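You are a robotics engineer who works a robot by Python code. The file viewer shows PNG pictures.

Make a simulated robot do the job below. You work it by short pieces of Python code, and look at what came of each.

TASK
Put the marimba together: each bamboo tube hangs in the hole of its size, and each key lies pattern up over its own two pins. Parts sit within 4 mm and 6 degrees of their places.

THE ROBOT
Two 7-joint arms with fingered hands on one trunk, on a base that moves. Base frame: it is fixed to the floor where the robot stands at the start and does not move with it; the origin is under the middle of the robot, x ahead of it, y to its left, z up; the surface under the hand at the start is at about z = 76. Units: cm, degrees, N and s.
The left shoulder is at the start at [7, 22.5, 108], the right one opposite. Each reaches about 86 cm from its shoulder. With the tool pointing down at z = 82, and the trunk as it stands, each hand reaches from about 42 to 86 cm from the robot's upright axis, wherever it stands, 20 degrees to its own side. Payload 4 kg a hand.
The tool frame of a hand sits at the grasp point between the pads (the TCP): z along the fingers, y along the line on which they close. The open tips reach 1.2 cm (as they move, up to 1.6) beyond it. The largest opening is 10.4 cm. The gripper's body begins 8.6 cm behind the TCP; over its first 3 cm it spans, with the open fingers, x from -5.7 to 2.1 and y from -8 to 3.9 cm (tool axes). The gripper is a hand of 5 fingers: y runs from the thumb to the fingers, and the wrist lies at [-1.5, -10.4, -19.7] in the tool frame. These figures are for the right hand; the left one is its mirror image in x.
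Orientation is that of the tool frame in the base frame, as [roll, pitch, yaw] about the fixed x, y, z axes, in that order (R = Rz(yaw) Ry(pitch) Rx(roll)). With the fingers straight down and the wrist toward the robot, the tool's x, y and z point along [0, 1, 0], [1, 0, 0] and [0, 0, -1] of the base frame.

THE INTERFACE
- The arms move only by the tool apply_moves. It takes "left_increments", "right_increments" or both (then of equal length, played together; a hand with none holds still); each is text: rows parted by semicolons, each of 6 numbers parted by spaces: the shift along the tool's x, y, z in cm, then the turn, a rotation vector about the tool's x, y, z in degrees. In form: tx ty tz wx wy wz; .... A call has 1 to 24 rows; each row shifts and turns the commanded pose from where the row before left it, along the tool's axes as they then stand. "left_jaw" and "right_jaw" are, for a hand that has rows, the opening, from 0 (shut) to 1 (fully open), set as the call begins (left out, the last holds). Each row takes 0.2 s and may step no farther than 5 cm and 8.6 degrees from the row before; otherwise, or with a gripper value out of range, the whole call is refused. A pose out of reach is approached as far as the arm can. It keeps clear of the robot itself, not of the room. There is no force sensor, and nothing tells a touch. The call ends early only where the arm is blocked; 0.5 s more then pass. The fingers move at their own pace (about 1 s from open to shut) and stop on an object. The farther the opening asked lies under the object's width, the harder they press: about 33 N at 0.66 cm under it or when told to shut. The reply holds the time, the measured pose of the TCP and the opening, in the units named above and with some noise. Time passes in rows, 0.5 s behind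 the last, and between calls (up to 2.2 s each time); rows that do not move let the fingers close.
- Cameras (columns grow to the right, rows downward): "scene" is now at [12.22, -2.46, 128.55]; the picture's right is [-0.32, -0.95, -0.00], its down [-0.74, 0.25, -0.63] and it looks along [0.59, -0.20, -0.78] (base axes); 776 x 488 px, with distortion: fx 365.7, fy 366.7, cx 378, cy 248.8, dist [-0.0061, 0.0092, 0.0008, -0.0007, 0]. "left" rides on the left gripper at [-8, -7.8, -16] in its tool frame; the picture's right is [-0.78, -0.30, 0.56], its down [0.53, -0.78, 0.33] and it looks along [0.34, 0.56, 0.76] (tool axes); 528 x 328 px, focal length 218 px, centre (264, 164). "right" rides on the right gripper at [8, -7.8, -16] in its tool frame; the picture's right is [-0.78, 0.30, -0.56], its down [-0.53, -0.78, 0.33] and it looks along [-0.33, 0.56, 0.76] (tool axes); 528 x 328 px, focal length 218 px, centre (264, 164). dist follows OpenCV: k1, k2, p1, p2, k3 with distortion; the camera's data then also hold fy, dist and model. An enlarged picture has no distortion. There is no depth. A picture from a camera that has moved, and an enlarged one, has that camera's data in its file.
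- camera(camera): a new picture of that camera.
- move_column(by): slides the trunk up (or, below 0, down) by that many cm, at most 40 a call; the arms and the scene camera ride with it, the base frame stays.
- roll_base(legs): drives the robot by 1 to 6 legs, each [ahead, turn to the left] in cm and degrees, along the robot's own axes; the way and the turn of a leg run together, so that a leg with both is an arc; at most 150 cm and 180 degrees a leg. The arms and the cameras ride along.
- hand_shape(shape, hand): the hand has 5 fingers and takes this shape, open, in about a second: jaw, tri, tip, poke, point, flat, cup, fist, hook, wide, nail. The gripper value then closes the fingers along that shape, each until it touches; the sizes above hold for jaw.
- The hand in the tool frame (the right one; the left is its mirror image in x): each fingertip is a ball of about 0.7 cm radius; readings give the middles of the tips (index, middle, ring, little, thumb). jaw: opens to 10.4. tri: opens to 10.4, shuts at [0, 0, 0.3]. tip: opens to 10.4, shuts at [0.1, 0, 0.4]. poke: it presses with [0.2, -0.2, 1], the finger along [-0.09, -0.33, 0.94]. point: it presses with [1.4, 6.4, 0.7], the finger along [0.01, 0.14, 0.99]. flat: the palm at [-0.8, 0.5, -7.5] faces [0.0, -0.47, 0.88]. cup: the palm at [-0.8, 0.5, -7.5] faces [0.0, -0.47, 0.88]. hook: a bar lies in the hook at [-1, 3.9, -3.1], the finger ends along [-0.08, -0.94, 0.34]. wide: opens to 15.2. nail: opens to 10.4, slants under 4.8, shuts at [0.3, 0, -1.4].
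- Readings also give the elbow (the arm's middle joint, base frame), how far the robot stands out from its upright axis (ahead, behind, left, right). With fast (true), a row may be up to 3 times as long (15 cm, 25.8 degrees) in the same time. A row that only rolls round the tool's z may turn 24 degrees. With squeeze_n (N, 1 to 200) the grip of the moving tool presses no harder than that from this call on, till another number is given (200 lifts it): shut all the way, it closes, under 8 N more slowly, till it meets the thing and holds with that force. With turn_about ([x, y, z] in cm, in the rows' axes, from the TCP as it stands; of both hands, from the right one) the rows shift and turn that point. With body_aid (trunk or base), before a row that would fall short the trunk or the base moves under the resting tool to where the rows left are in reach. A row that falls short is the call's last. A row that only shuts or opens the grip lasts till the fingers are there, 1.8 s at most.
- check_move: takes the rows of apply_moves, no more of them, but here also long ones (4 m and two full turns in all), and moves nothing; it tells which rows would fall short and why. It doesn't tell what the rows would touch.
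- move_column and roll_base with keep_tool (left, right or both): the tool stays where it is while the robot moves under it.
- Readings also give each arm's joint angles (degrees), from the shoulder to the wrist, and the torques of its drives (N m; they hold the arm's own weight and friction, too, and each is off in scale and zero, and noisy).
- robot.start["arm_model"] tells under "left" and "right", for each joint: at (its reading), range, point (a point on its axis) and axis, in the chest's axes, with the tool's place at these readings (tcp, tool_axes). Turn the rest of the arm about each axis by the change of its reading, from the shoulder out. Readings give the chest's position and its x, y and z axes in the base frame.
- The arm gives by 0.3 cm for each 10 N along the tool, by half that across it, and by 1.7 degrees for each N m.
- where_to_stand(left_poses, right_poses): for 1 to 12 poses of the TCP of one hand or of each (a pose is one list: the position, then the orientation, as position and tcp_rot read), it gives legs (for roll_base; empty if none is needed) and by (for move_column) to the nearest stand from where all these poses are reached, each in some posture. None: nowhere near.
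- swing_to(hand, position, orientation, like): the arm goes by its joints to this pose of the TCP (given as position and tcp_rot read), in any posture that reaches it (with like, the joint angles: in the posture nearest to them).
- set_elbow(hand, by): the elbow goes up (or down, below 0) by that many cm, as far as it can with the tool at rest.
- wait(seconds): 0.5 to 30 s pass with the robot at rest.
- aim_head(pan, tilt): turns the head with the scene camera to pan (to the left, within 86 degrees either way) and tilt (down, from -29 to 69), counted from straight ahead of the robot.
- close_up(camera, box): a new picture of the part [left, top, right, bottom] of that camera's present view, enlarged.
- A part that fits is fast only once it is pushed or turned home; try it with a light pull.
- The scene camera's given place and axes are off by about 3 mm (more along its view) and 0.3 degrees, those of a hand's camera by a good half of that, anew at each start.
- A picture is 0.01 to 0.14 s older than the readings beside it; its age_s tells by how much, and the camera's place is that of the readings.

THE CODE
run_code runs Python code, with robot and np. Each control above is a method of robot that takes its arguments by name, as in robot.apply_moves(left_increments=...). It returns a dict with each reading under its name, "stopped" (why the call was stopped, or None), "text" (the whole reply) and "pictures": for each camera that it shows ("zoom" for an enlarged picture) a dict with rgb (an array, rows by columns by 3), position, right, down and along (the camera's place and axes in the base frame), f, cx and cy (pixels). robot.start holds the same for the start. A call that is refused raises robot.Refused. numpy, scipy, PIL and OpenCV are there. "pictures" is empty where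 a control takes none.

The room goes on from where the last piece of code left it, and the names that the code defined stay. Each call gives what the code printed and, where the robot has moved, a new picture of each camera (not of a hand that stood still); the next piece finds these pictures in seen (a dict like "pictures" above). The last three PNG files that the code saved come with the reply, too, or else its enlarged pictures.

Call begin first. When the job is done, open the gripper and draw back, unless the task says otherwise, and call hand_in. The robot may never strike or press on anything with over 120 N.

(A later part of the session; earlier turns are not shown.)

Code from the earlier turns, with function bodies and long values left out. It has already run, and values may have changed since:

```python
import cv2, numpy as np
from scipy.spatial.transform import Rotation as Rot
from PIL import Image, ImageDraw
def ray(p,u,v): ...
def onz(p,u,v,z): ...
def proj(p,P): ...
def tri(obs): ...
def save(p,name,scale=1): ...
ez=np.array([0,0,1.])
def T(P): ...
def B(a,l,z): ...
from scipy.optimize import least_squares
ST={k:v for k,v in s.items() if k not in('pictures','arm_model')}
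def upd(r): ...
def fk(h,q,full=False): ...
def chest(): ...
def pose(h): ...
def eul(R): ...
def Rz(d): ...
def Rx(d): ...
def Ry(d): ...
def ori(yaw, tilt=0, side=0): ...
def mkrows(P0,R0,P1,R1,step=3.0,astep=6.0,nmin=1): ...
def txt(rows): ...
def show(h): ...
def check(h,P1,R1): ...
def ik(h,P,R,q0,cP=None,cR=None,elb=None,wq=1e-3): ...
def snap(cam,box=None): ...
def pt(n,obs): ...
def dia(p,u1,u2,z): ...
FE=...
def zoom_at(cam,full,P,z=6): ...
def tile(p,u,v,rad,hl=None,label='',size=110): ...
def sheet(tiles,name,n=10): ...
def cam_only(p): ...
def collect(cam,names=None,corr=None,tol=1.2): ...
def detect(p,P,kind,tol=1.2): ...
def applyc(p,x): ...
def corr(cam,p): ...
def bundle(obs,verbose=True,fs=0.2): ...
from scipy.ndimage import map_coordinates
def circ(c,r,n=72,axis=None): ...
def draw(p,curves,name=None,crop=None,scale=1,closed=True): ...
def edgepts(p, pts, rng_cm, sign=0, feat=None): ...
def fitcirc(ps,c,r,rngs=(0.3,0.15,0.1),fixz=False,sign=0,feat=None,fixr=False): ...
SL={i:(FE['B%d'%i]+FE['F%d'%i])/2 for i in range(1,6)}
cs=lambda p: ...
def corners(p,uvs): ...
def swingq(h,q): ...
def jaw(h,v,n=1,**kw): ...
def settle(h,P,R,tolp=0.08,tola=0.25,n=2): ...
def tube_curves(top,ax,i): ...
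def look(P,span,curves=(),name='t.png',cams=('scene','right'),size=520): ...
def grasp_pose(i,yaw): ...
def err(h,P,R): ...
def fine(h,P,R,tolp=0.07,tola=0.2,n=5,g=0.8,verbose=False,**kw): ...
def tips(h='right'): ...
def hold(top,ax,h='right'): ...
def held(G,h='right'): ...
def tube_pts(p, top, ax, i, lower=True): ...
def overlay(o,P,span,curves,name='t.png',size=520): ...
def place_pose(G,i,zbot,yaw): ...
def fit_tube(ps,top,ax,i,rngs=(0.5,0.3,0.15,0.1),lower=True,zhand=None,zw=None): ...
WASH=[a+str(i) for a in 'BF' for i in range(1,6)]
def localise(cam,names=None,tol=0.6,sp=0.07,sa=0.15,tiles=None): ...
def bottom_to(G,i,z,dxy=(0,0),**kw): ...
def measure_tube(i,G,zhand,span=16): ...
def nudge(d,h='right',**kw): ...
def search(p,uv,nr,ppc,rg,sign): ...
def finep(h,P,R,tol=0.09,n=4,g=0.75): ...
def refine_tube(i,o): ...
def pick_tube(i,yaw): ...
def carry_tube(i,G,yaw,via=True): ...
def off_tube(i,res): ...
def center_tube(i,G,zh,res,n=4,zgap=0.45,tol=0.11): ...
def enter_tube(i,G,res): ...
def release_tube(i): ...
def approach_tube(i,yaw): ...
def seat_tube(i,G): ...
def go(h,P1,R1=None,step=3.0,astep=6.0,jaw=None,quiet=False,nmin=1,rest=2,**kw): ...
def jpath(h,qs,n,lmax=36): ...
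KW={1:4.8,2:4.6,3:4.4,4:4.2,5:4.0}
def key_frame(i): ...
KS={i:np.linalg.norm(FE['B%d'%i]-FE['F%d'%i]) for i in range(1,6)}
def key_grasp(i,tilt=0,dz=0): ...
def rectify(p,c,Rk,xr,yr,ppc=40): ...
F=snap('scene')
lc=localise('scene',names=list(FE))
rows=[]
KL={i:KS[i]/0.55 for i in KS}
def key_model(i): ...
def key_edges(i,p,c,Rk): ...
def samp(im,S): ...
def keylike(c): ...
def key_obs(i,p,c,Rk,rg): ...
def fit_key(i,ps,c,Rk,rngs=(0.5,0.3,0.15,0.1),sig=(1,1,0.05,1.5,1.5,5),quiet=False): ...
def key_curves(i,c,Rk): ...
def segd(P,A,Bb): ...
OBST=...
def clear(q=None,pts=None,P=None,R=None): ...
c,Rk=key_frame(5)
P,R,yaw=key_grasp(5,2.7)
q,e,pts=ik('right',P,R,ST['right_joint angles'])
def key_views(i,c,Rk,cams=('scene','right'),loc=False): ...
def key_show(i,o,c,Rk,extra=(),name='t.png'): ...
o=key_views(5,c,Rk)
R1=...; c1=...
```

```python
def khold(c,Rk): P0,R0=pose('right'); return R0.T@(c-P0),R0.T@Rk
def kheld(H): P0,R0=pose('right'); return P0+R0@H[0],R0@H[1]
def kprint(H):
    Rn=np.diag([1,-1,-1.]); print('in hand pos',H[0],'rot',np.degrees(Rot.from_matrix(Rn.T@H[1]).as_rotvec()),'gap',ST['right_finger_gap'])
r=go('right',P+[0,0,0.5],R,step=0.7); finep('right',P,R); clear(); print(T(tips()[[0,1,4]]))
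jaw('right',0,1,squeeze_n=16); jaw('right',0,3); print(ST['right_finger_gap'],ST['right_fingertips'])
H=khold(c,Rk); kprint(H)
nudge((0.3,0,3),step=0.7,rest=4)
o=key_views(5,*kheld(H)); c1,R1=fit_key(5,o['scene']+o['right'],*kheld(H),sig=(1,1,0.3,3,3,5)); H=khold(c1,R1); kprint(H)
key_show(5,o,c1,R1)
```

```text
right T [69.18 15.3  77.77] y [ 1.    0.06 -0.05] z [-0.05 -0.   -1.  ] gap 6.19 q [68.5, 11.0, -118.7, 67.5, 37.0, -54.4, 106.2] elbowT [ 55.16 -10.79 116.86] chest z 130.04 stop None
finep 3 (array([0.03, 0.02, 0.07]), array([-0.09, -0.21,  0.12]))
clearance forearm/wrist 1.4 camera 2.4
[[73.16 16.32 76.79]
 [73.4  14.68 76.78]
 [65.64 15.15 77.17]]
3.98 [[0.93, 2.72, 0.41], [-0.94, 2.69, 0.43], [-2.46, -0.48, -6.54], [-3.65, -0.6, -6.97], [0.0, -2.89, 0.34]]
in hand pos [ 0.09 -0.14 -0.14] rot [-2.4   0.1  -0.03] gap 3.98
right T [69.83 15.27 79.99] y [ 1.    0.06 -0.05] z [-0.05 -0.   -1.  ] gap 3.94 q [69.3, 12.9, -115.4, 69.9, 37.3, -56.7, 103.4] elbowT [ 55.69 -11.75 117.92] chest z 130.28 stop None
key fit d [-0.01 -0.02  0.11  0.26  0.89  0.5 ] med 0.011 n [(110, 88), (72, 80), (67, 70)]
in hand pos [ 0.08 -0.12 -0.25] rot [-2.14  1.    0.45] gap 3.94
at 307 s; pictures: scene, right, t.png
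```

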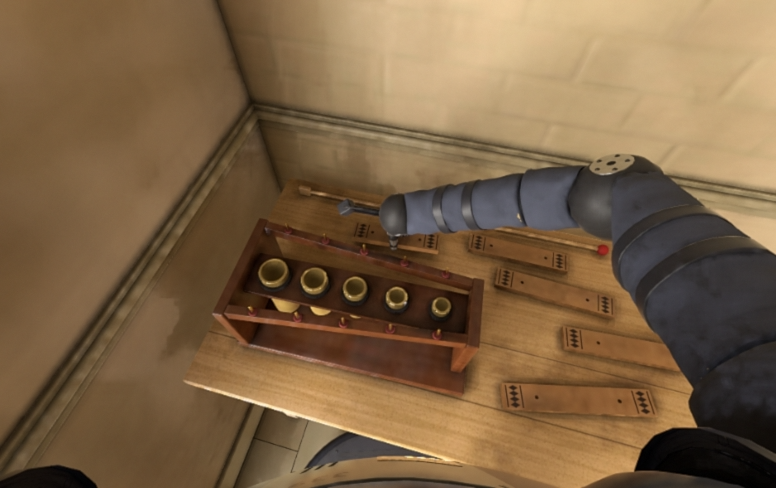

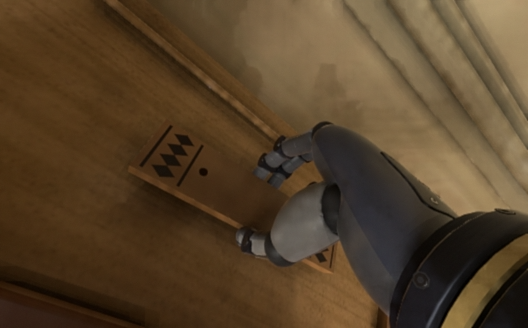

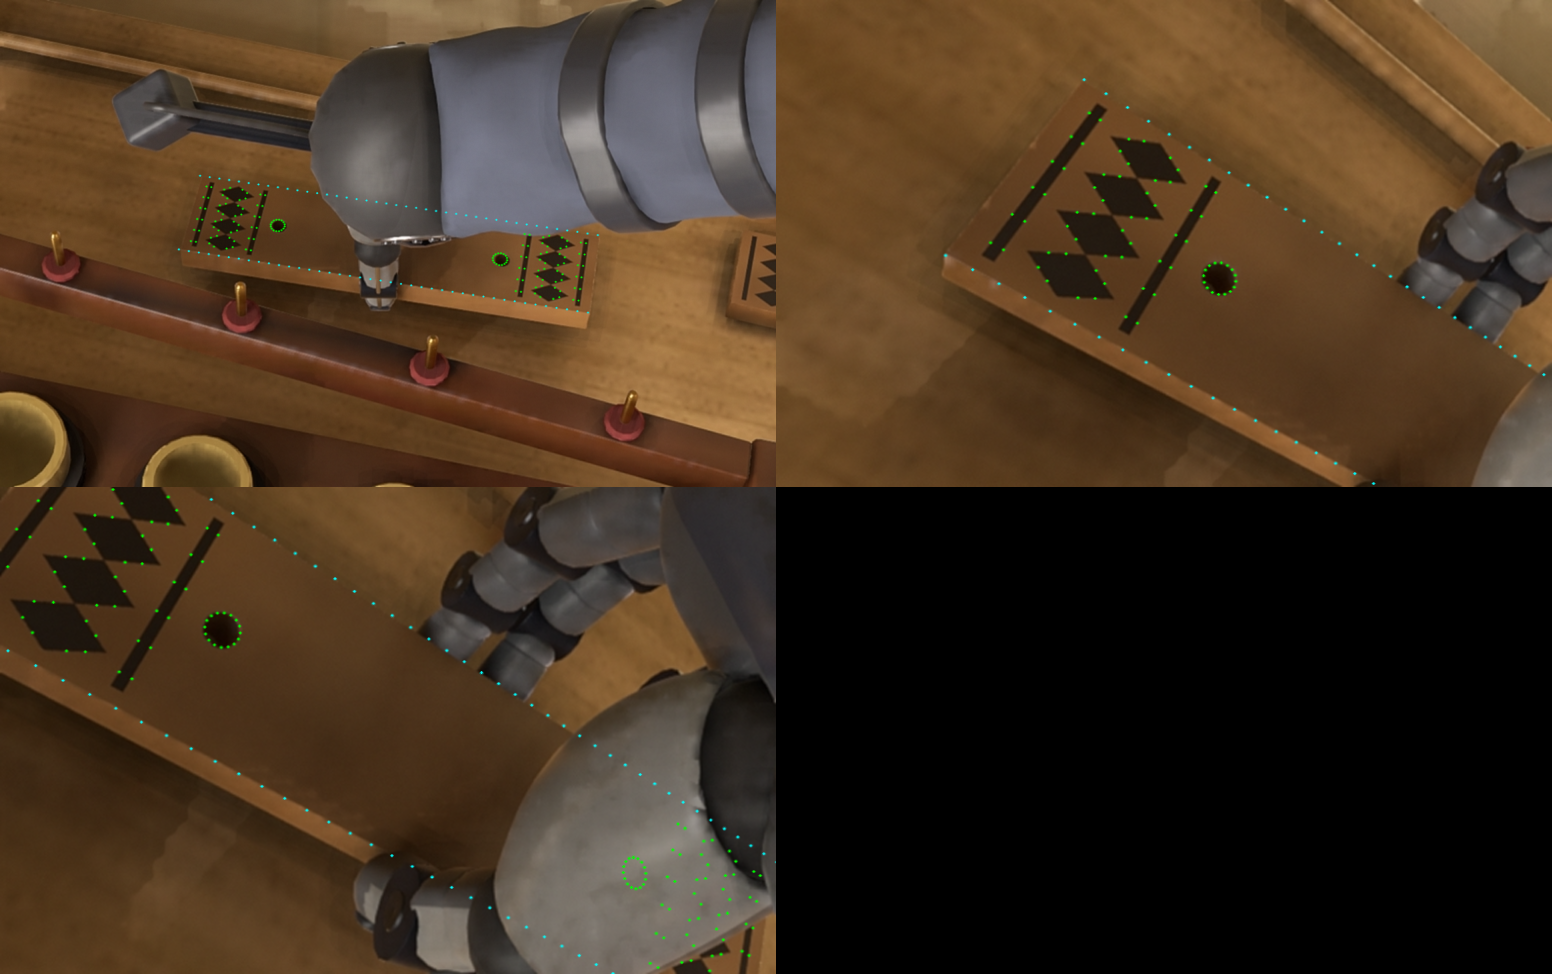

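```python
def slot_frame(i,z):
    x=(FE['F%d'%i]-FE['B%d'%i])*[1,1,0]; x/=np.linalg.norm(x); c=SL[i].copy(); c[2]=z
    return c,np.c_[x,np.cross(ez,x),ez]
def key_target(i,H,z):
    c,Rk=slot_frame(i,z); R=Rk@H[1].T; return c-R@H[0],R
def key_views(i,c,Rk,cams=('scene','right'),loc=False):
    out={};lcs={}
    for cam in cams:
        F=snap(cam); Fc=corr(cam,F); ps=[]
        L=KL[i]; xs=[L/2-3.2,L/4-3.5,-L/2+2.5] if cam=='right' else [L/4,-L/4]
        for x in xs:
            Pm=c+Rk[:,0]*x; d=(Pm-F['position'])@F['along']; z=float(np.clip(F['rgb'].shape[0]/((10 if cam=='right' else L/len(xs)+4)*F['f']/d),1.2,6))
            p=zoom_at(cam,Fc,Pm,z)
            if p is not None: ps.append(corr(cam,p))
        if loc:
            lc=localise(cam); ps=[applyc(p,lc) for p in ps]
        out[cam]=ps
    return out
def key_show(i,o,c,Rk,extra=(),name='t.png'):
    ims=[cv2.resize(draw(p,key_curves(i,c,Rk)+list(extra),scale=1.3),(620,388),interpolation=cv2.INTER_AREA) for cam in ('right','scene') for p in o[cam]]
    sheet(ims,name,3)
def hole_off(i,c,Rk):
    f=c+Rk@[KS[i]/2,0,-1.5]; b=c+Rk@[-KS[i]/2,0,-1.5]
    return T(f-FE['F%d'%i]-[0,0,2.3]),T(b-FE['B%d'%i]-[0,0,2.3])
def measure_key(i,H,each=False,sig=(1,1,0.15,2,3,5),rngs=(0.5,0.3,0.15,0.1)):
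    c0,R0=kheld(H); o=key_views(i,c0,R0,loc=True)
    c1,R1=fit_key(i,o['right'],c0,R0,sig=sig,rngs=rngs,quiet=not each)
    if each: print(' right only',*hole_off(i,c1,R1))
    c1,R1=fit_key(i,o['scene']+o['right'],c1,R1,rngs=(0.25,0.15,0.1),sig=(1,1,0.3,3,3,5))
    if each:
        c2,R2=fit_key(i,o['scene'],c1,R1,rngs=(0.15,0.1),sig=(1,1,0.02,0.3,0.2,5)); print(' scene only',*hole_off(i,c2,R2))
    H=khold(c1,R1); kprint(H); f,b=hole_off(i,c1,R1); print('hole - pin tip: front',f,'back',b,'roll %.1f'%np.degrees(R1[2,1]))
    key_show(i,o,c1,R1,extra=[np.array([FE[n+str(i)]+[0,0,z] for n in 'FB' for z in(0.16,2.3)])])
    return H,c1,R1
Pn,Rn=pose('right'); go('right',Pn+B(1,0,10),Rn,step=1.5); go('right',Pn+B(0,0,24),Rn,step=2)
upd(robot.set_elbow(hand='right',by=-8)); show('right')
P1,R1=key_target(5,H,104); print(check('right',P1,R1))
go('right',P1,R1,step=2,astep=5)
P1,R1=key_target(5,H,99.7); go('right',P1,R1,step=1,rest=4)
H,c1,Rk1=measure_key(5,H,each=True)
```

```text
right T [70.72 15.08 90.08] y [ 1.    0.06 -0.05] z [-0.05 -0.   -1.  ] gap 3.91 q [80.5, 18.6, -112.5, 83.4, 45.1, -64.7, 99.8] elbowT [ 57.14 -14.62 124.12] chest z 130.17 stop None
right T [ 69.87  15.33 103.96] y [ 1.    0.06 -0.05] z [-0.05 -0.   -1.  ] gap 3.85 q [94.2, 23.2, -105.7, 95.3, 57.3, -75.9, 94.8] elbowT [ 58.07 -16.79 131.78] chest z 130.05 stop None
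right T [ 69.78  15.26 103.89] y [ 1.    0.06 -0.05] z [-0.05 -0.   -1.  ] gap 3.85 q [79.4, 24.5, -87.3, 95.1, 46.2, -86.5, 86.2] elbowT [ 57.61 -17.55 125.13] chest z 130.52 stop None
every row is in reach
right fingertips at the last pose, as now bent (base frame): [[48.2, -9.0, 103.3], [49.8, -9.5, 103.3], [50.8, -12.7, 110.4], [51.8, -13.0, 110.9], [47.4, -14.5, 103.6]]
right T [ 49.75   3.44 103.95] y [-0.03  1.   -0.04] z [-0.02 -0.04 -1.  ] gap 3.89 q [78.5, 61.3, -91.6, 133.0, 80.4, -50.4, -2.3] elbowT [ 49.99 -37.04 127.13] chest z 130.52 stop None
right T [49.16  3.44 99.38] y [-0.03  1.   -0.03] z [-0.01 -0.04 -1.  ] gap 3.84 q [74.5, 60.5, -96.7, 131.6, 72.1, -45.3, -1.2] elbowT [ 49.94 -37.03 125.47] chest z 130.28 stop None
scene ['B2', 'B3', 'B4', 'F1', 'F2', 'F3', 'F4'] corr [-0.02  0.01  0.05 -0.01 -0.01 -0.01] rms before/after 0.023 0.005
right ['B4', 'F2', 'F3', 'F4'] corr [-0.04 -0.07  0.02  0.04 -0.1   0.02] rms before/after 0.087 0.002
key fit d [-0.03  0.14 -0.08 -0.24 -0.45 -0.61] med 0.007 n [(72, 81), (64, 69), (15, 17)]
 right only [-0.21 -0.02  1.9 ] [-0.2  -0.15  1.85]
key fit d [-0.    0.01  0.01 -0.19 -0.06 -0.  ] med 0.010 n [(72, 97), (0, 43), (72, 81), (65, 71), (16, 17)]
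key fit d [-0.    0.01  0.   -0.02 -0.02 -0.07] med 0.013 n [(72, 98), (0, 43)]
 scene only [-0.2  -0.03  1.92] [-0.2  -0.16  1.86]
in hand pos [ 0.05 -0.27 -0.18] rot [-2.57  0.48 -0.15] gap 3.84
hole - pin tip: front [-0.2  -0.03  1.92] back [-0.2  -0.15  1.86] roll -0.6
at 318 s; pictures: scene, right, t.png
```

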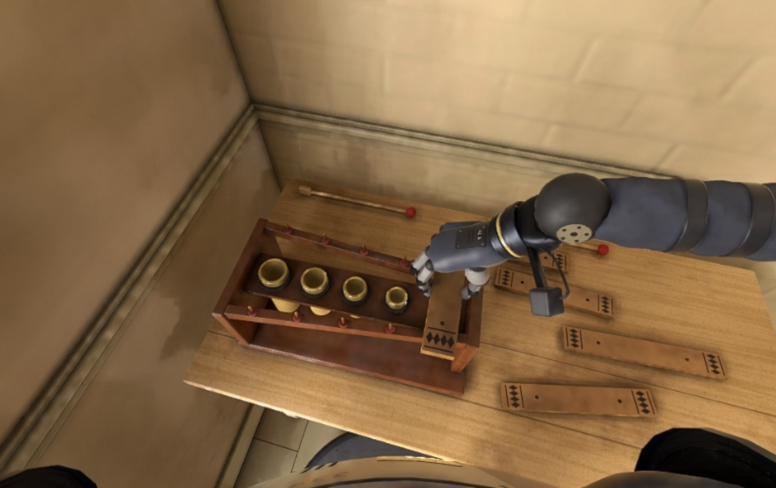

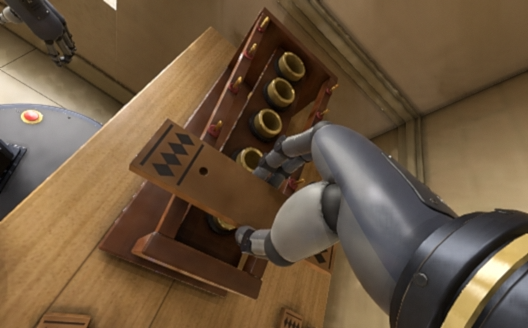

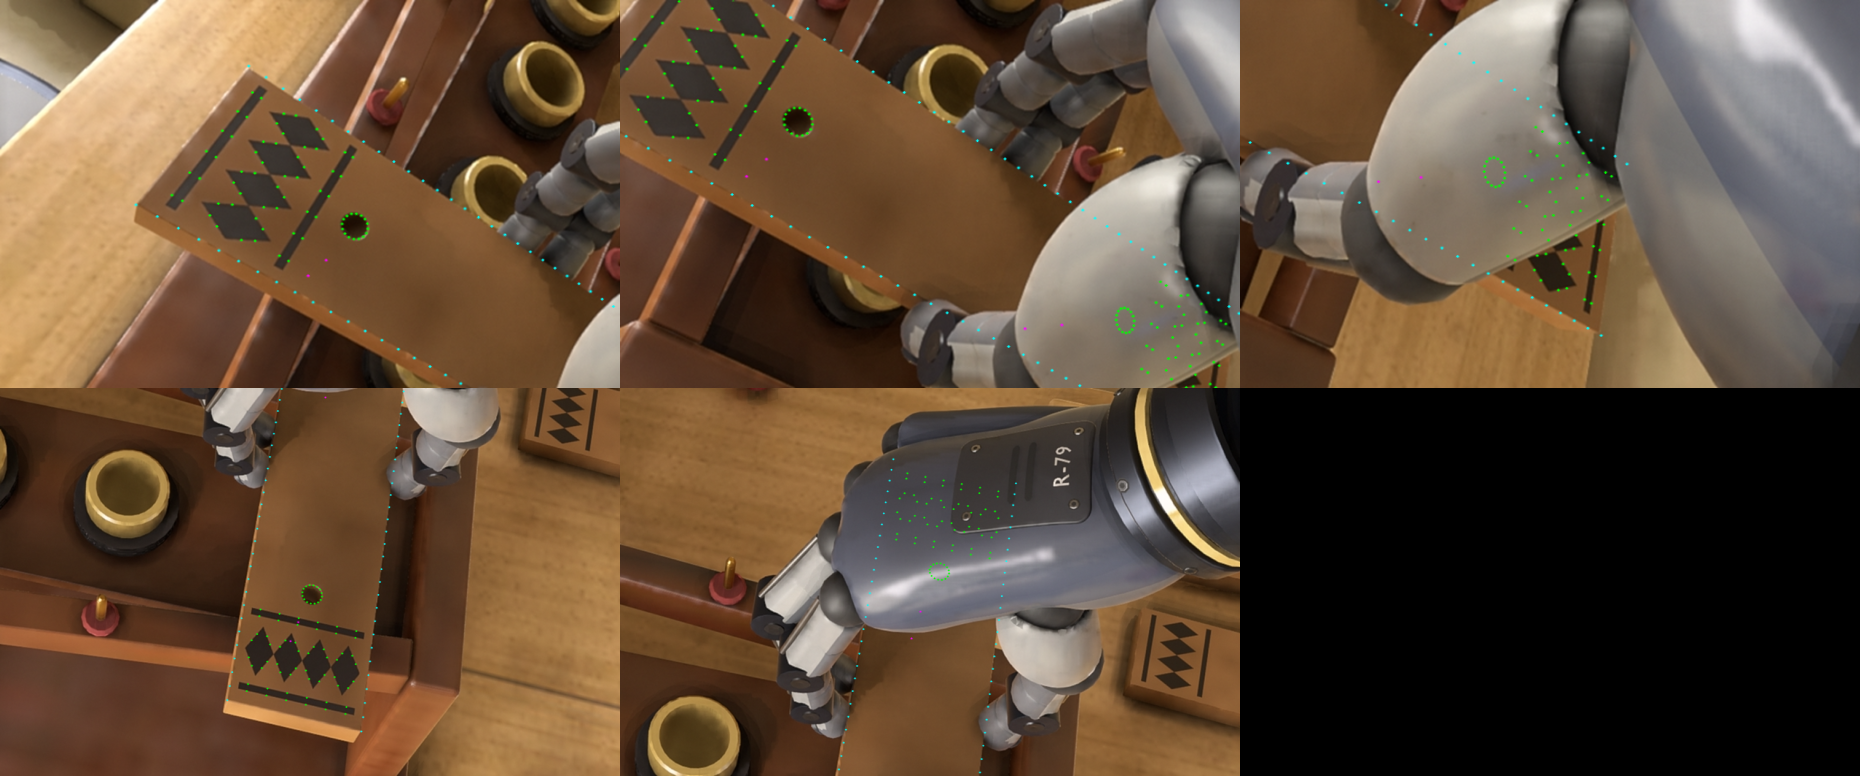

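```python
def key_step(i,c1,Rk1,z,g=0.8,gz=0.9,rot=True,step=0.5,rest=3):
    ct,Rt=slot_frame(i,z); rv=Rot.from_matrix(Rt@Rk1.T).as_rotvec(); rl=np.degrees(Rt.T@rv)
    rl=np.where(np.abs(rl)>[1.5,0.6,0.35],rl,0)*(g if rot else 0); dR=Rot.from_rotvec(Rt@np.radians(rl)).as_matrix()
    d=ct-c1; d=d*([1,1,gz] if np.linalg.norm(d[:2])>0.4 else [g,g,gz])
    P0,R0=pose('right'); return go('right',c1+d+dR@(P0-c1),dR@R0,step=step,astep=1.5,rest=rest,quiet=True)
def center_key(i,H,c1,Rk1,n=6,gap=0.3,tol=0.085):
    for k in range(n):
        f,b=hole_off(i,c1,Rk1)
        if max(np.linalg.norm(f[:2]),np.linalg.norm(b[:2]))<tol and min(f[2],b[2])<gap+0.2: break
        r=key_step(i,c1,Rk1,96.19+1.5+gap)
        if r['stopped']: break
        H,c1,Rk1=measure_key(i,H)
    return H,c1,Rk1
H,c1,Rk1=center_key(5,H,c1,Rk1)
```

```text
scene ['B3', 'B4', 'F1', 'F2', 'F3', 'F4'] corr [-0.02  0.01  0.05 -0.01 -0.01 -0.01] rms before/after 0.024 0.005
right ['B4', 'F1', 'F2', 'F3', 'F4'] corr [-0.03  0.03  0.06 -0.13 -0.1   0.05] rms before/after 0.103 0.003
key fit d [-0.01  0.01  0.01 -0.18 -0.11  0.  ] med 0.010 n [(72, 97), (0, 41), (72, 84), (66, 70), (16, 15)]
in hand pos [ 0.03 -0.25 -0.22] rot [-2.66  0.6  -0.23] gap 3.84
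hole - pin tip: front [-0.06  0.07  0.63] back [-0.06  0.05  0.55] roll -0.6
scene ['B2', 'B3', 'B4', 'F1', 'F2', 'F3', 'F4'] corr [-0.01  0.    0.05 -0.02 -0.01 -0.  ] rms before/after 0.020 0.004
right ['F2', 'F4'] corr [-0.04  0.08 -0.03 -0.02 -0.05 -0.01] rms before/after 0.077 0.004
key fit d [ 0.01  0.04  0.07  0.06 -0.36  0.08] med 0.013 n [(72, 97), (0, 40), (72, 84), (66, 68), (16, 14)]
in hand pos [ 0.1  -0.13 -0.28] rot [-2.49  0.26 -0.14] gap 3.84
hole - pin tip: front [0.03 0.08 0.32] back [0.03 0.07 0.18] roll -0.4
scene ['B3', 'B4', 'F1', 'F2', 'F3', 'F4'] corr [-0.01  0.    0.04 -0.02 -0.01 -0.01] rms before/after 0.020 0.005
right ['F1', 'F2', 'F3', 'F4'] corr [-0.06 -0.06 -0.01  0.01 -0.1   0.07] rms before/after 0.088 0.003
key fit d [ 0.    0.02  0.03 -0.15 -0.1  -0.02] med 0.011 n [(72, 96), (0, 40), (72, 83), (68, 69), (16, 16)]
in hand pos [ 0.13 -0.09 -0.23] rot [-2.61  0.42 -0.3 ] gap 3.84
hole - pin tip: front [-0.04 -0.02  0.37] back [-0.04 -0.04  0.37] roll -0.7
at 321 s; pictures: scene, right, t.png
```

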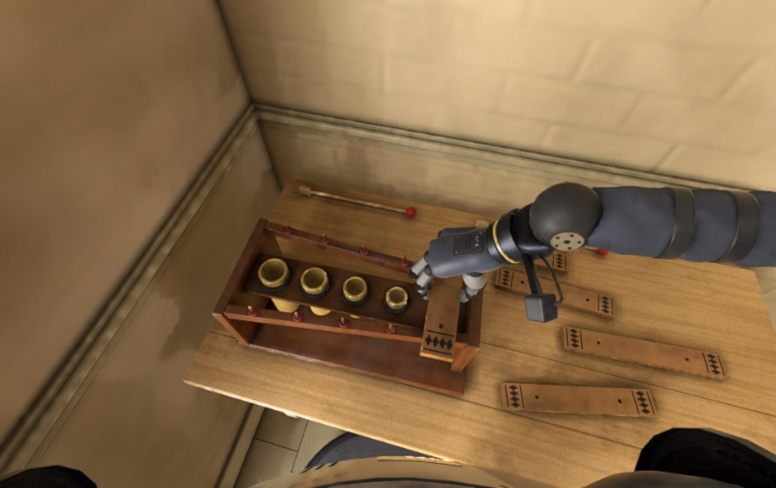

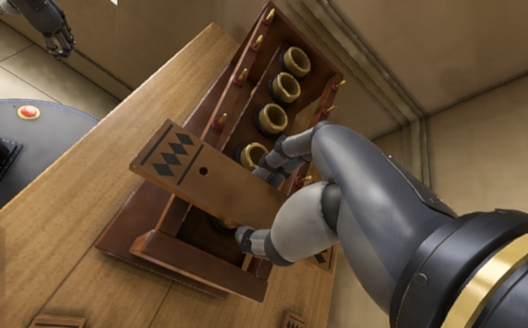

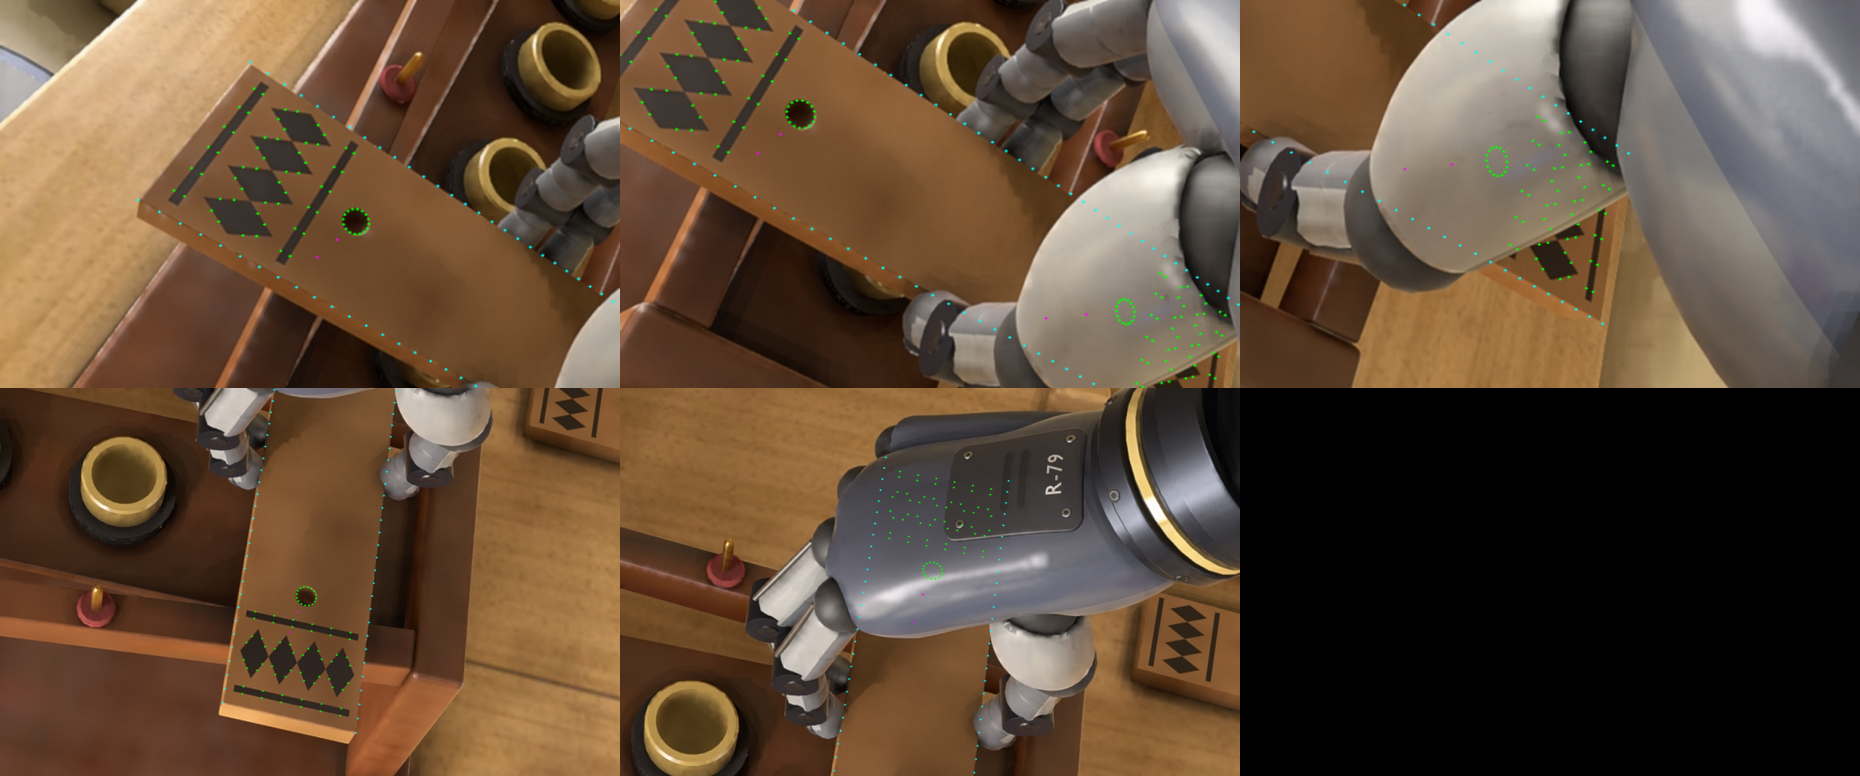

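```python
key_step(5,c1,Rk1,97.69-0.7,g=0.6,gz=1,rot=False,step=0.3)
H,c1,Rk1=measure_key(5,H)
```

```text
scene ['B3', 'B4', 'F1', 'F2', 'F3', 'F4'] corr [-0.02  0.    0.05 -0.02 -0.01 -0.02] rms before/after 0.024 0.006
right ['F2', 'F3', 'F4'] corr [-0.03 -0.11  0.04 -0.1  -0.07  0.05] rms before/after 0.048 0.006
key fit d [-0.    0.02  0.02 -0.19 -0.07 -0.04] med 0.010 n [(72, 95), (0, 38), (72, 79), (66, 71), (16, 19)]
in hand pos [ 0.01 -0.22 -0.16] rot [-2.59  0.42 -0.31] gap 3.84
hole - pin tip: front [-0.03  0.1  -0.8 ] back [-0.03  0.08 -0.8 ] roll -0.7
at 323 s; pictures: scene, right, t.png
```

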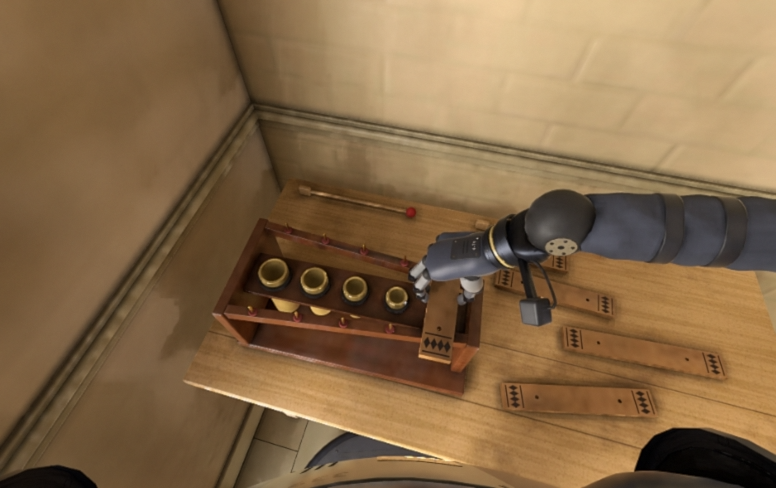

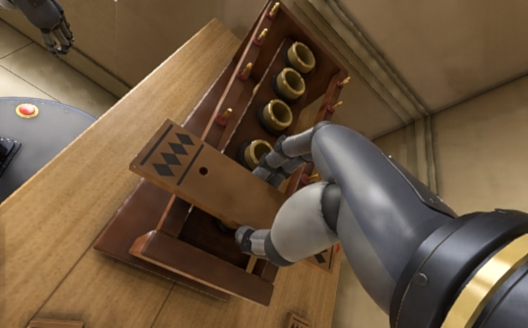

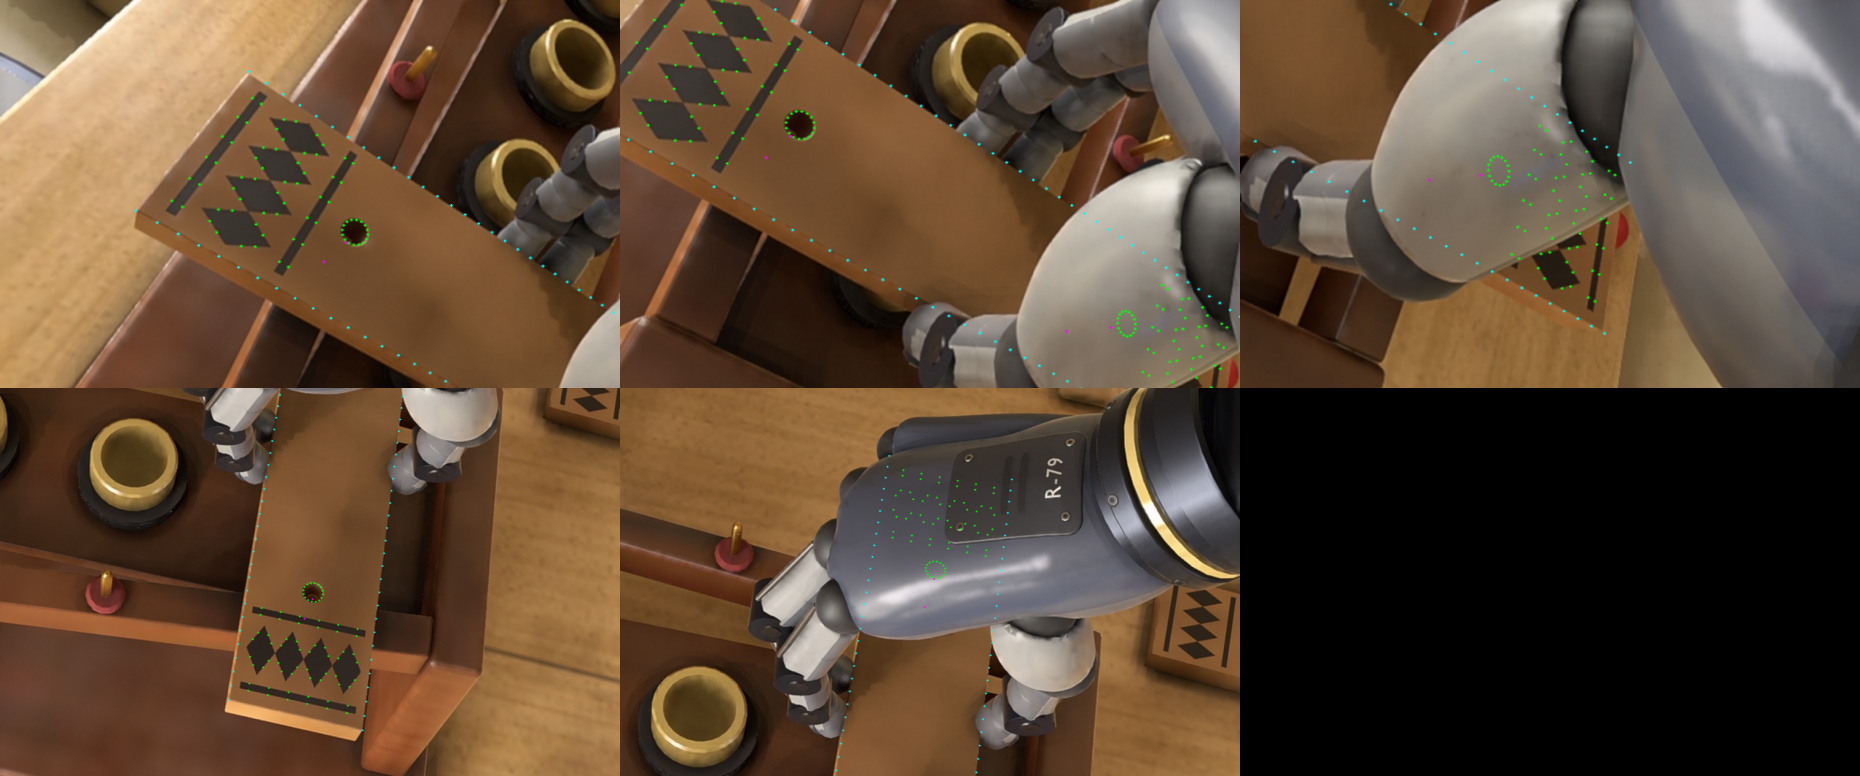

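```python
def release_key(i,c1,Rk1,z=95.75,open_=5.5):
    key_step(i,c1,Rk1,z,g=0.5,gz=1,rot=False,step=0.35); print('before release',*hole_off(i,*kheld(H)))
    jaw('right',open_/10.4,3); print(ST['right_finger_gap'])
    nudge((0,0,2.5),step=0.8,quiet=True); nudge((0,0,7),step=2)
    c,Rk=slot_frame(i,95.55); o=key_views(i,c,Rk,loc=True)
    c1,R1=fit_key(i,o['scene']+o['right'],c,Rk,rngs=(0.3,0.2,0.1),sig=(1,1,0.5,3,3,5)); print('final',*hole_off(i,c1,R1))
    key_show(i,o,c1,R1)
release_key(5,c1,Rk1)
```

```text
before release [-0.08 -0.03 -1.93] [-0.08 -0.06 -1.93]
5.44
right T [ 49.38   3.5  105.19] y [-0.04  1.   -0.03] z [-0.   -0.03 -1.  ] gap 5.44 q [81.2, 61.8, -92.0, 134.5, 81.4, -50.8, -1.7] elbowT [ 50.   -37.45 127.82] chest z 130.54 stop None
scene ['B2', 'B3', 'B4', 'F1', 'F2', 'F3', 'F4'] corr [-0.01  0.    0.03 -0.02 -0.01 -0.04] rms before/after 0.025 0.006
right ['F2', 'F3', 'F4'] corr [ 0.03  0.06 -0.01 -0.06  0.09 -0.  ] rms before/after 0.086 0.003
key fit d [ 0.11  0.06  0.07 -0.71 -0.09  1.11] med 0.011 n [(66, 103), (64, 92), (65, 83), (65, 110), (11, 43)]
final [-0.11 -0.15 -2.04] [-0.12  0.06 -2.08]
at 329 s; pictures: scene, right, t.png
```

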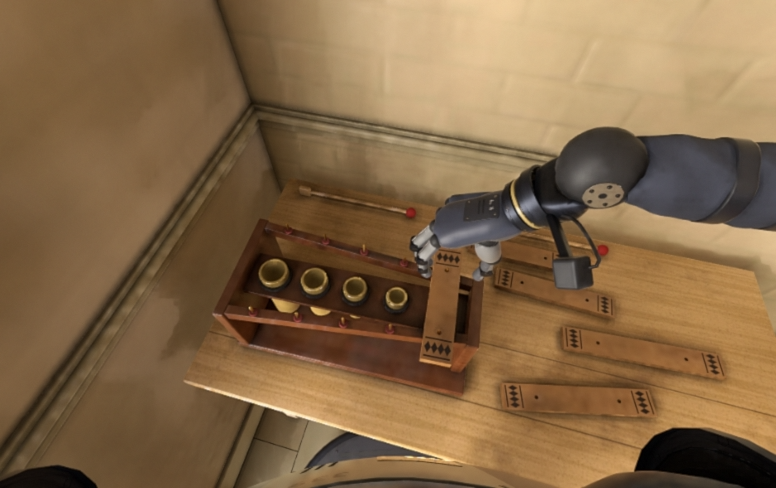

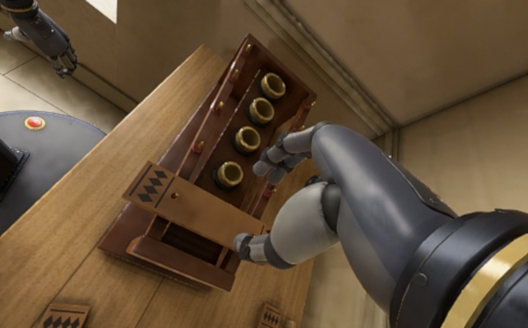

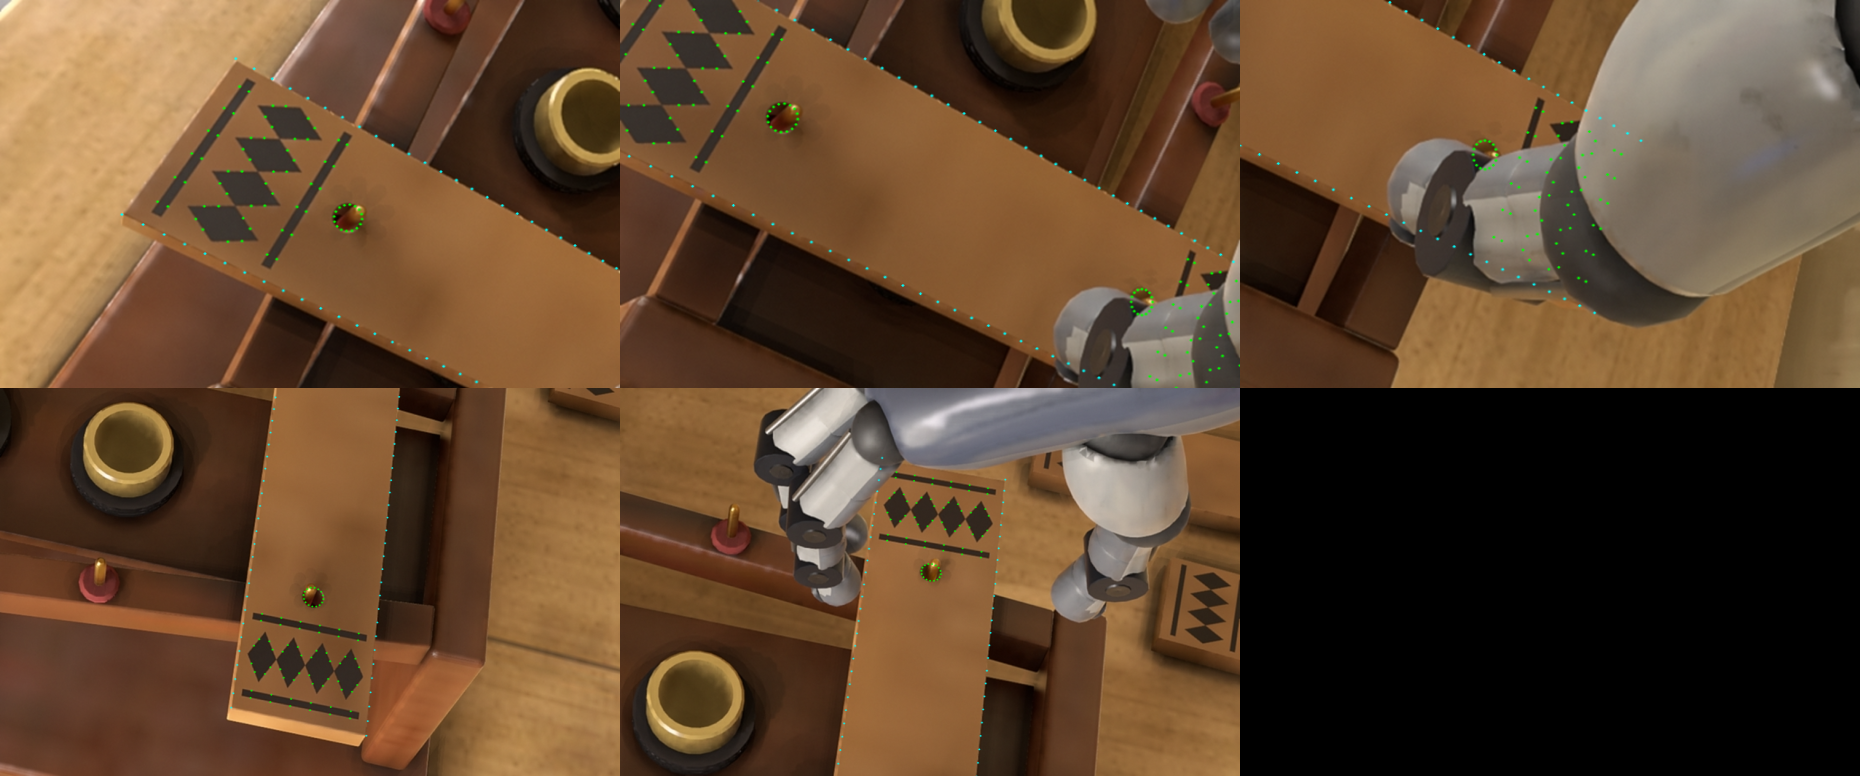

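```python
def keep_elbow(zmax=119):
    z=ST['right_elbow'][2]
    if z>zmax: upd(robot.set_elbow(hand='right',by=float(zmax-3-z))); show('right')
def approach_key(i,open_=6.2):
    c,Rk=key_frame(i); P,R,yaw=key_grasp(i,0); print(T(P),yaw)
    go('right',P+[0,0,12],R,jaw=open_/10.4); keep_elbow(122)
    go('right',P+[0,0,3],R,step=1.5); finep('right',P+[0,0,3],R)
    o=key_views(i,c,Rk); c1,R1=fit_key(i,o['right'],c,Rk,rngs=(0.3,0.15,0.1),sig=(1,1,0.01,0.05,0.05,5)); key_show(i,o,c1,R1)
    return c,Rk,P,R
keep_elbow()
go('right',B(60,-5,105),ori(50)); keep_elbow()
go('right',B(62,-25,98),ori(20)); keep_elbow()
c,Rk,P,R=approach_key(1)
```

```text
right T [ 49.42   3.52 105.19] y [-0.04  1.   -0.03] z [-0.   -0.03 -1.  ] gap 5.44 q [42.3, 53.7, -47.0, 134.5, 76.2, -74.0, -6.7] elbowT [ 47.09 -35.59 115.39] chest z 130.16 stop None
right T [ 60.13  -4.87 104.86] y [ 0.65  0.76 -0.  ] z [-0.01  0.   -1.  ] gap 5.44 q [33.1, 69.4, -37.9, 131.1, 62.0, -64.2, 22.1] elbowT [ 42.2  -42.3  120.25] chest z 130.15 stop None
right T [ 60.1   -4.85 104.85] y [ 0.65  0.76 -0.  ] z [-0.  0. -1.] gap 5.44 q [22.6, 62.2, -24.0, 131.1, 60.3, -71.9, 17.4] elbowT [ 41.51 -40.51 115.87] chest z 130.18 stop None
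right T [ 61.78 -25.06  98.08] y [0.94 0.34 0.  ] z [ 0. -0. -1.] gap 5.44 q [6.0, 105.8, -45.2, 124.1, 33.5, -22.5, 68.4] elbowT [ 35.31 -46.16 138.21] chest z 130.58 stop None
right T [ 61.78 -25.12  98.06] y [0.94 0.34 0.  ] z [ 0. -0. -1.] gap 5.44 q [131.1, 113.1, -145.2, 124.4, 54.8, -50.6, 22.8] elbowT [ 26.95 -47.37 120.95] chest z 130.09 stop None
[ 57.26 -37.95  77.25] 3.703226423416524
right T [ 57.43 -37.93  89.4 ] y [1.   0.07 0.  ] z [ 0.  0. -1.] gap 6.25 q [99.4, 114.8, -136.8, 112.3, 39.9, -24.1, 42.8] elbowT [ 23.03 -48.62 126.66] chest z 130.09 stop None
right T [ 57.42 -37.9   89.39] y [1.   0.07 0.  ] z [ 0.  0. -1.] gap 6.25 q [121.8, 128.6, -142.9, 112.1, 50.5, -38.0, 16.8] elbowT [ 17.84 -45.5  118.7 ] chest z 130.23 stop None
right T [ 57.13 -38.02  80.12] y [ 1.    0.06 -0.01] z [-0.01 -0.   -1.  ] gap 6.25 q [32.4, 89.9, -98.4, 98.9, -34.0, -21.2, 135.6] elbowT [ 35.85 -46.5  128.3 ] chest z 130.11 stop None
finep 2 (array([ 0.01, -0.06, -0.06]), array([-0.12,  0.39, -0.4 ]))
key fit d [ 0.03 -0.06  0.01 -0.    0.    0.06] med 0.016 n [(72, 79), (20, 104), (42, 26)]
at 348 s; pictures: scene, right, t.png
```

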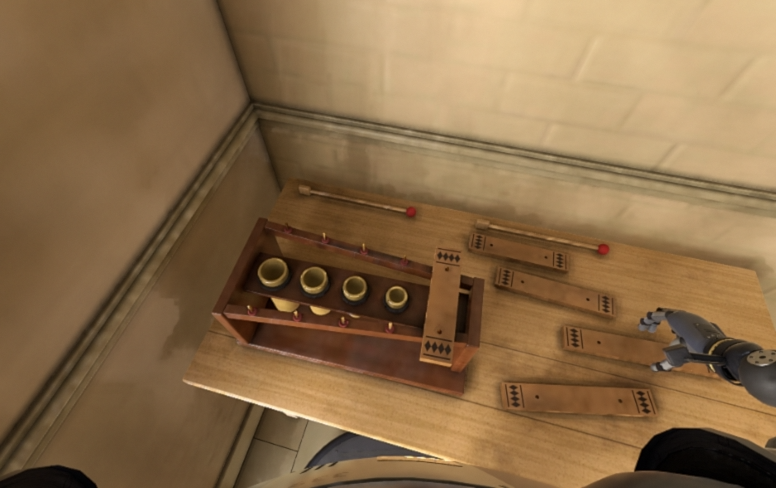

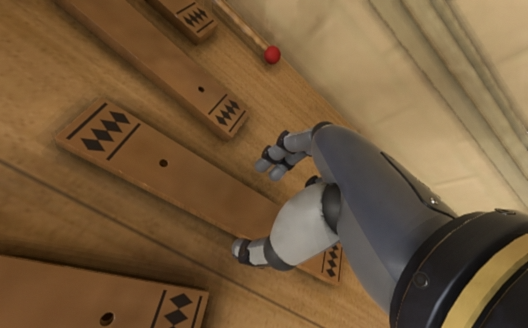

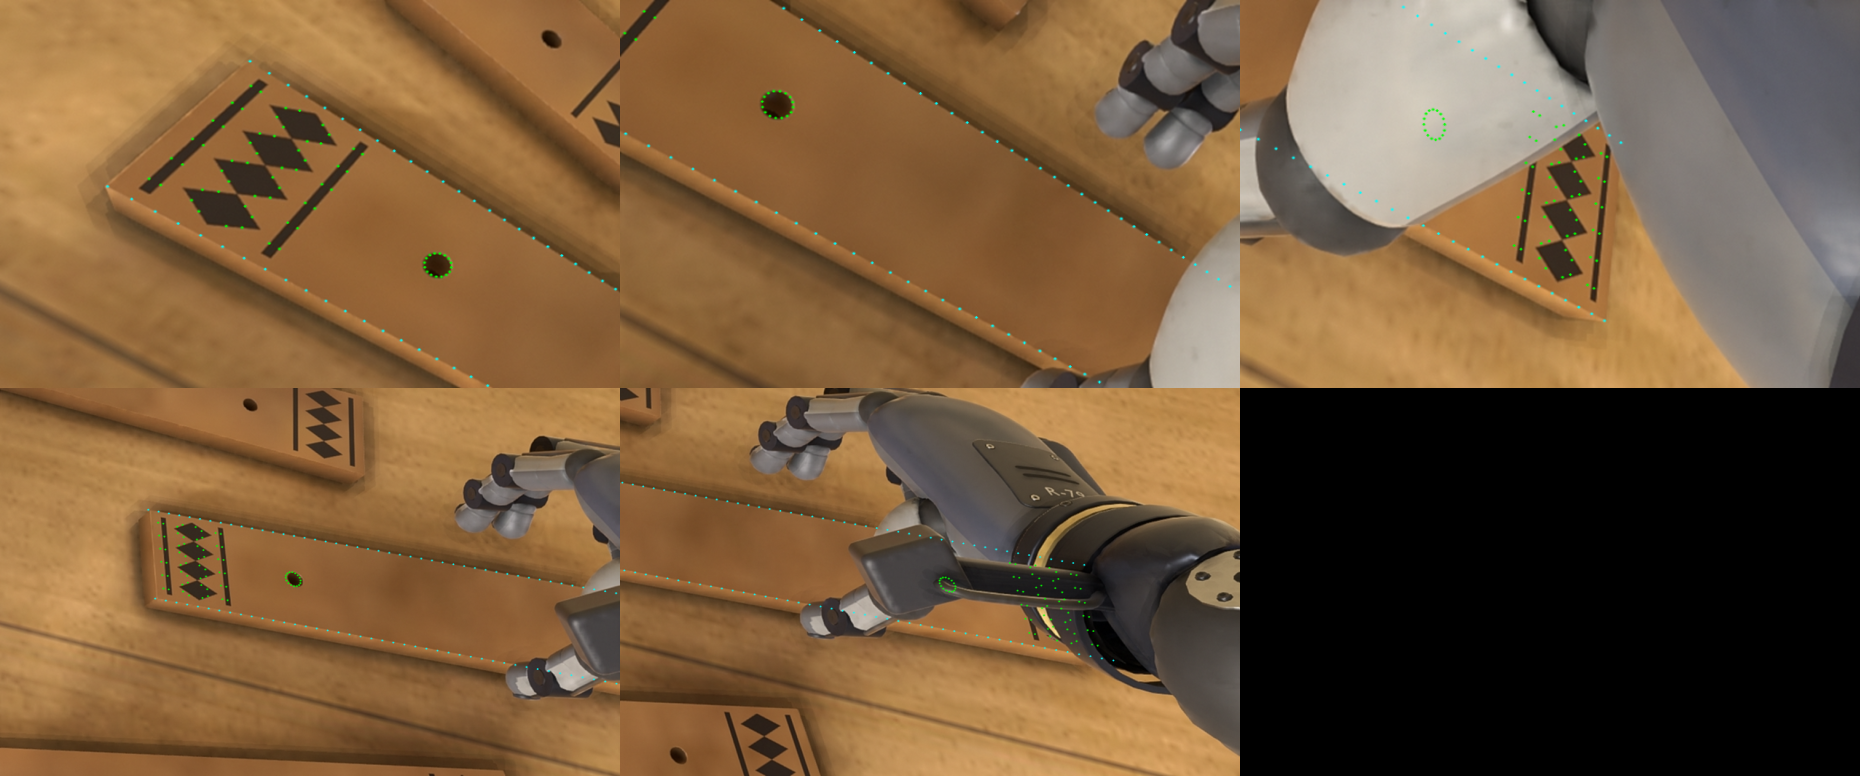

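```python
upd(robot.set_elbow(hand='right',by=-12)); show('right')
nudge((3,0,10),step=2)
r=upd(robot.roll_base(legs=[[-10,0]])); print(r['stopped'],ST['robot x, y, heading']); show('right')
upd(robot.aim_head(pan=-8,tilt=54))
x=localise('scene',names=[n for n in FE if n[:2]!='k5'],tol=1.0,sp=0.5,sa=0.7)
save(snap('scene'),'t.png')
```

```text
right T [ 57.27 -38.    80.21] y [ 1.    0.06 -0.01] z [-0.01 -0.   -1.  ] gap 6.25 q [68.8, 91.8, -132.8, 100.6, -29.5, -20.2, 129.8] elbowT [ 34.95 -46.97 127.94] chest z 129.19 stop None
right T [ 60.41 -37.72  90.3 ] y [ 1.    0.06 -0.01] z [-0.01 -0.   -1.  ] gap 6.25 q [48.6, 103.7, -96.1, 110.7, 22.9, -17.2, 77.2] elbowT [ 30.64 -48.01 132.88] chest z 129.19 stop None
None [1.67, -0.1, -0.5]
right T [ 50.24 -41.15  90.47] y [ 1.    0.06 -0.01] z [-0.01 -0.   -1.  ] gap 6.25 q [48.7, 103.6, -96.1, 110.7, 22.8, -17.2, 77.3] elbowT [ 20.55 -51.06 132.88] chest z 129.3 stop None
scene ['k1a', 'k1b', 'k2a', 'k2b', 'k3a', 'k3b', 'k4a', 'k4b', 'F1', 'F2', 'F3', 'F4'] corr [-0.04 -0.03  0.07 -0.03  0.04 -0.03] rms before/after 0.014 0.006
at 356 s; pictures: scene, right, left, t.png
```

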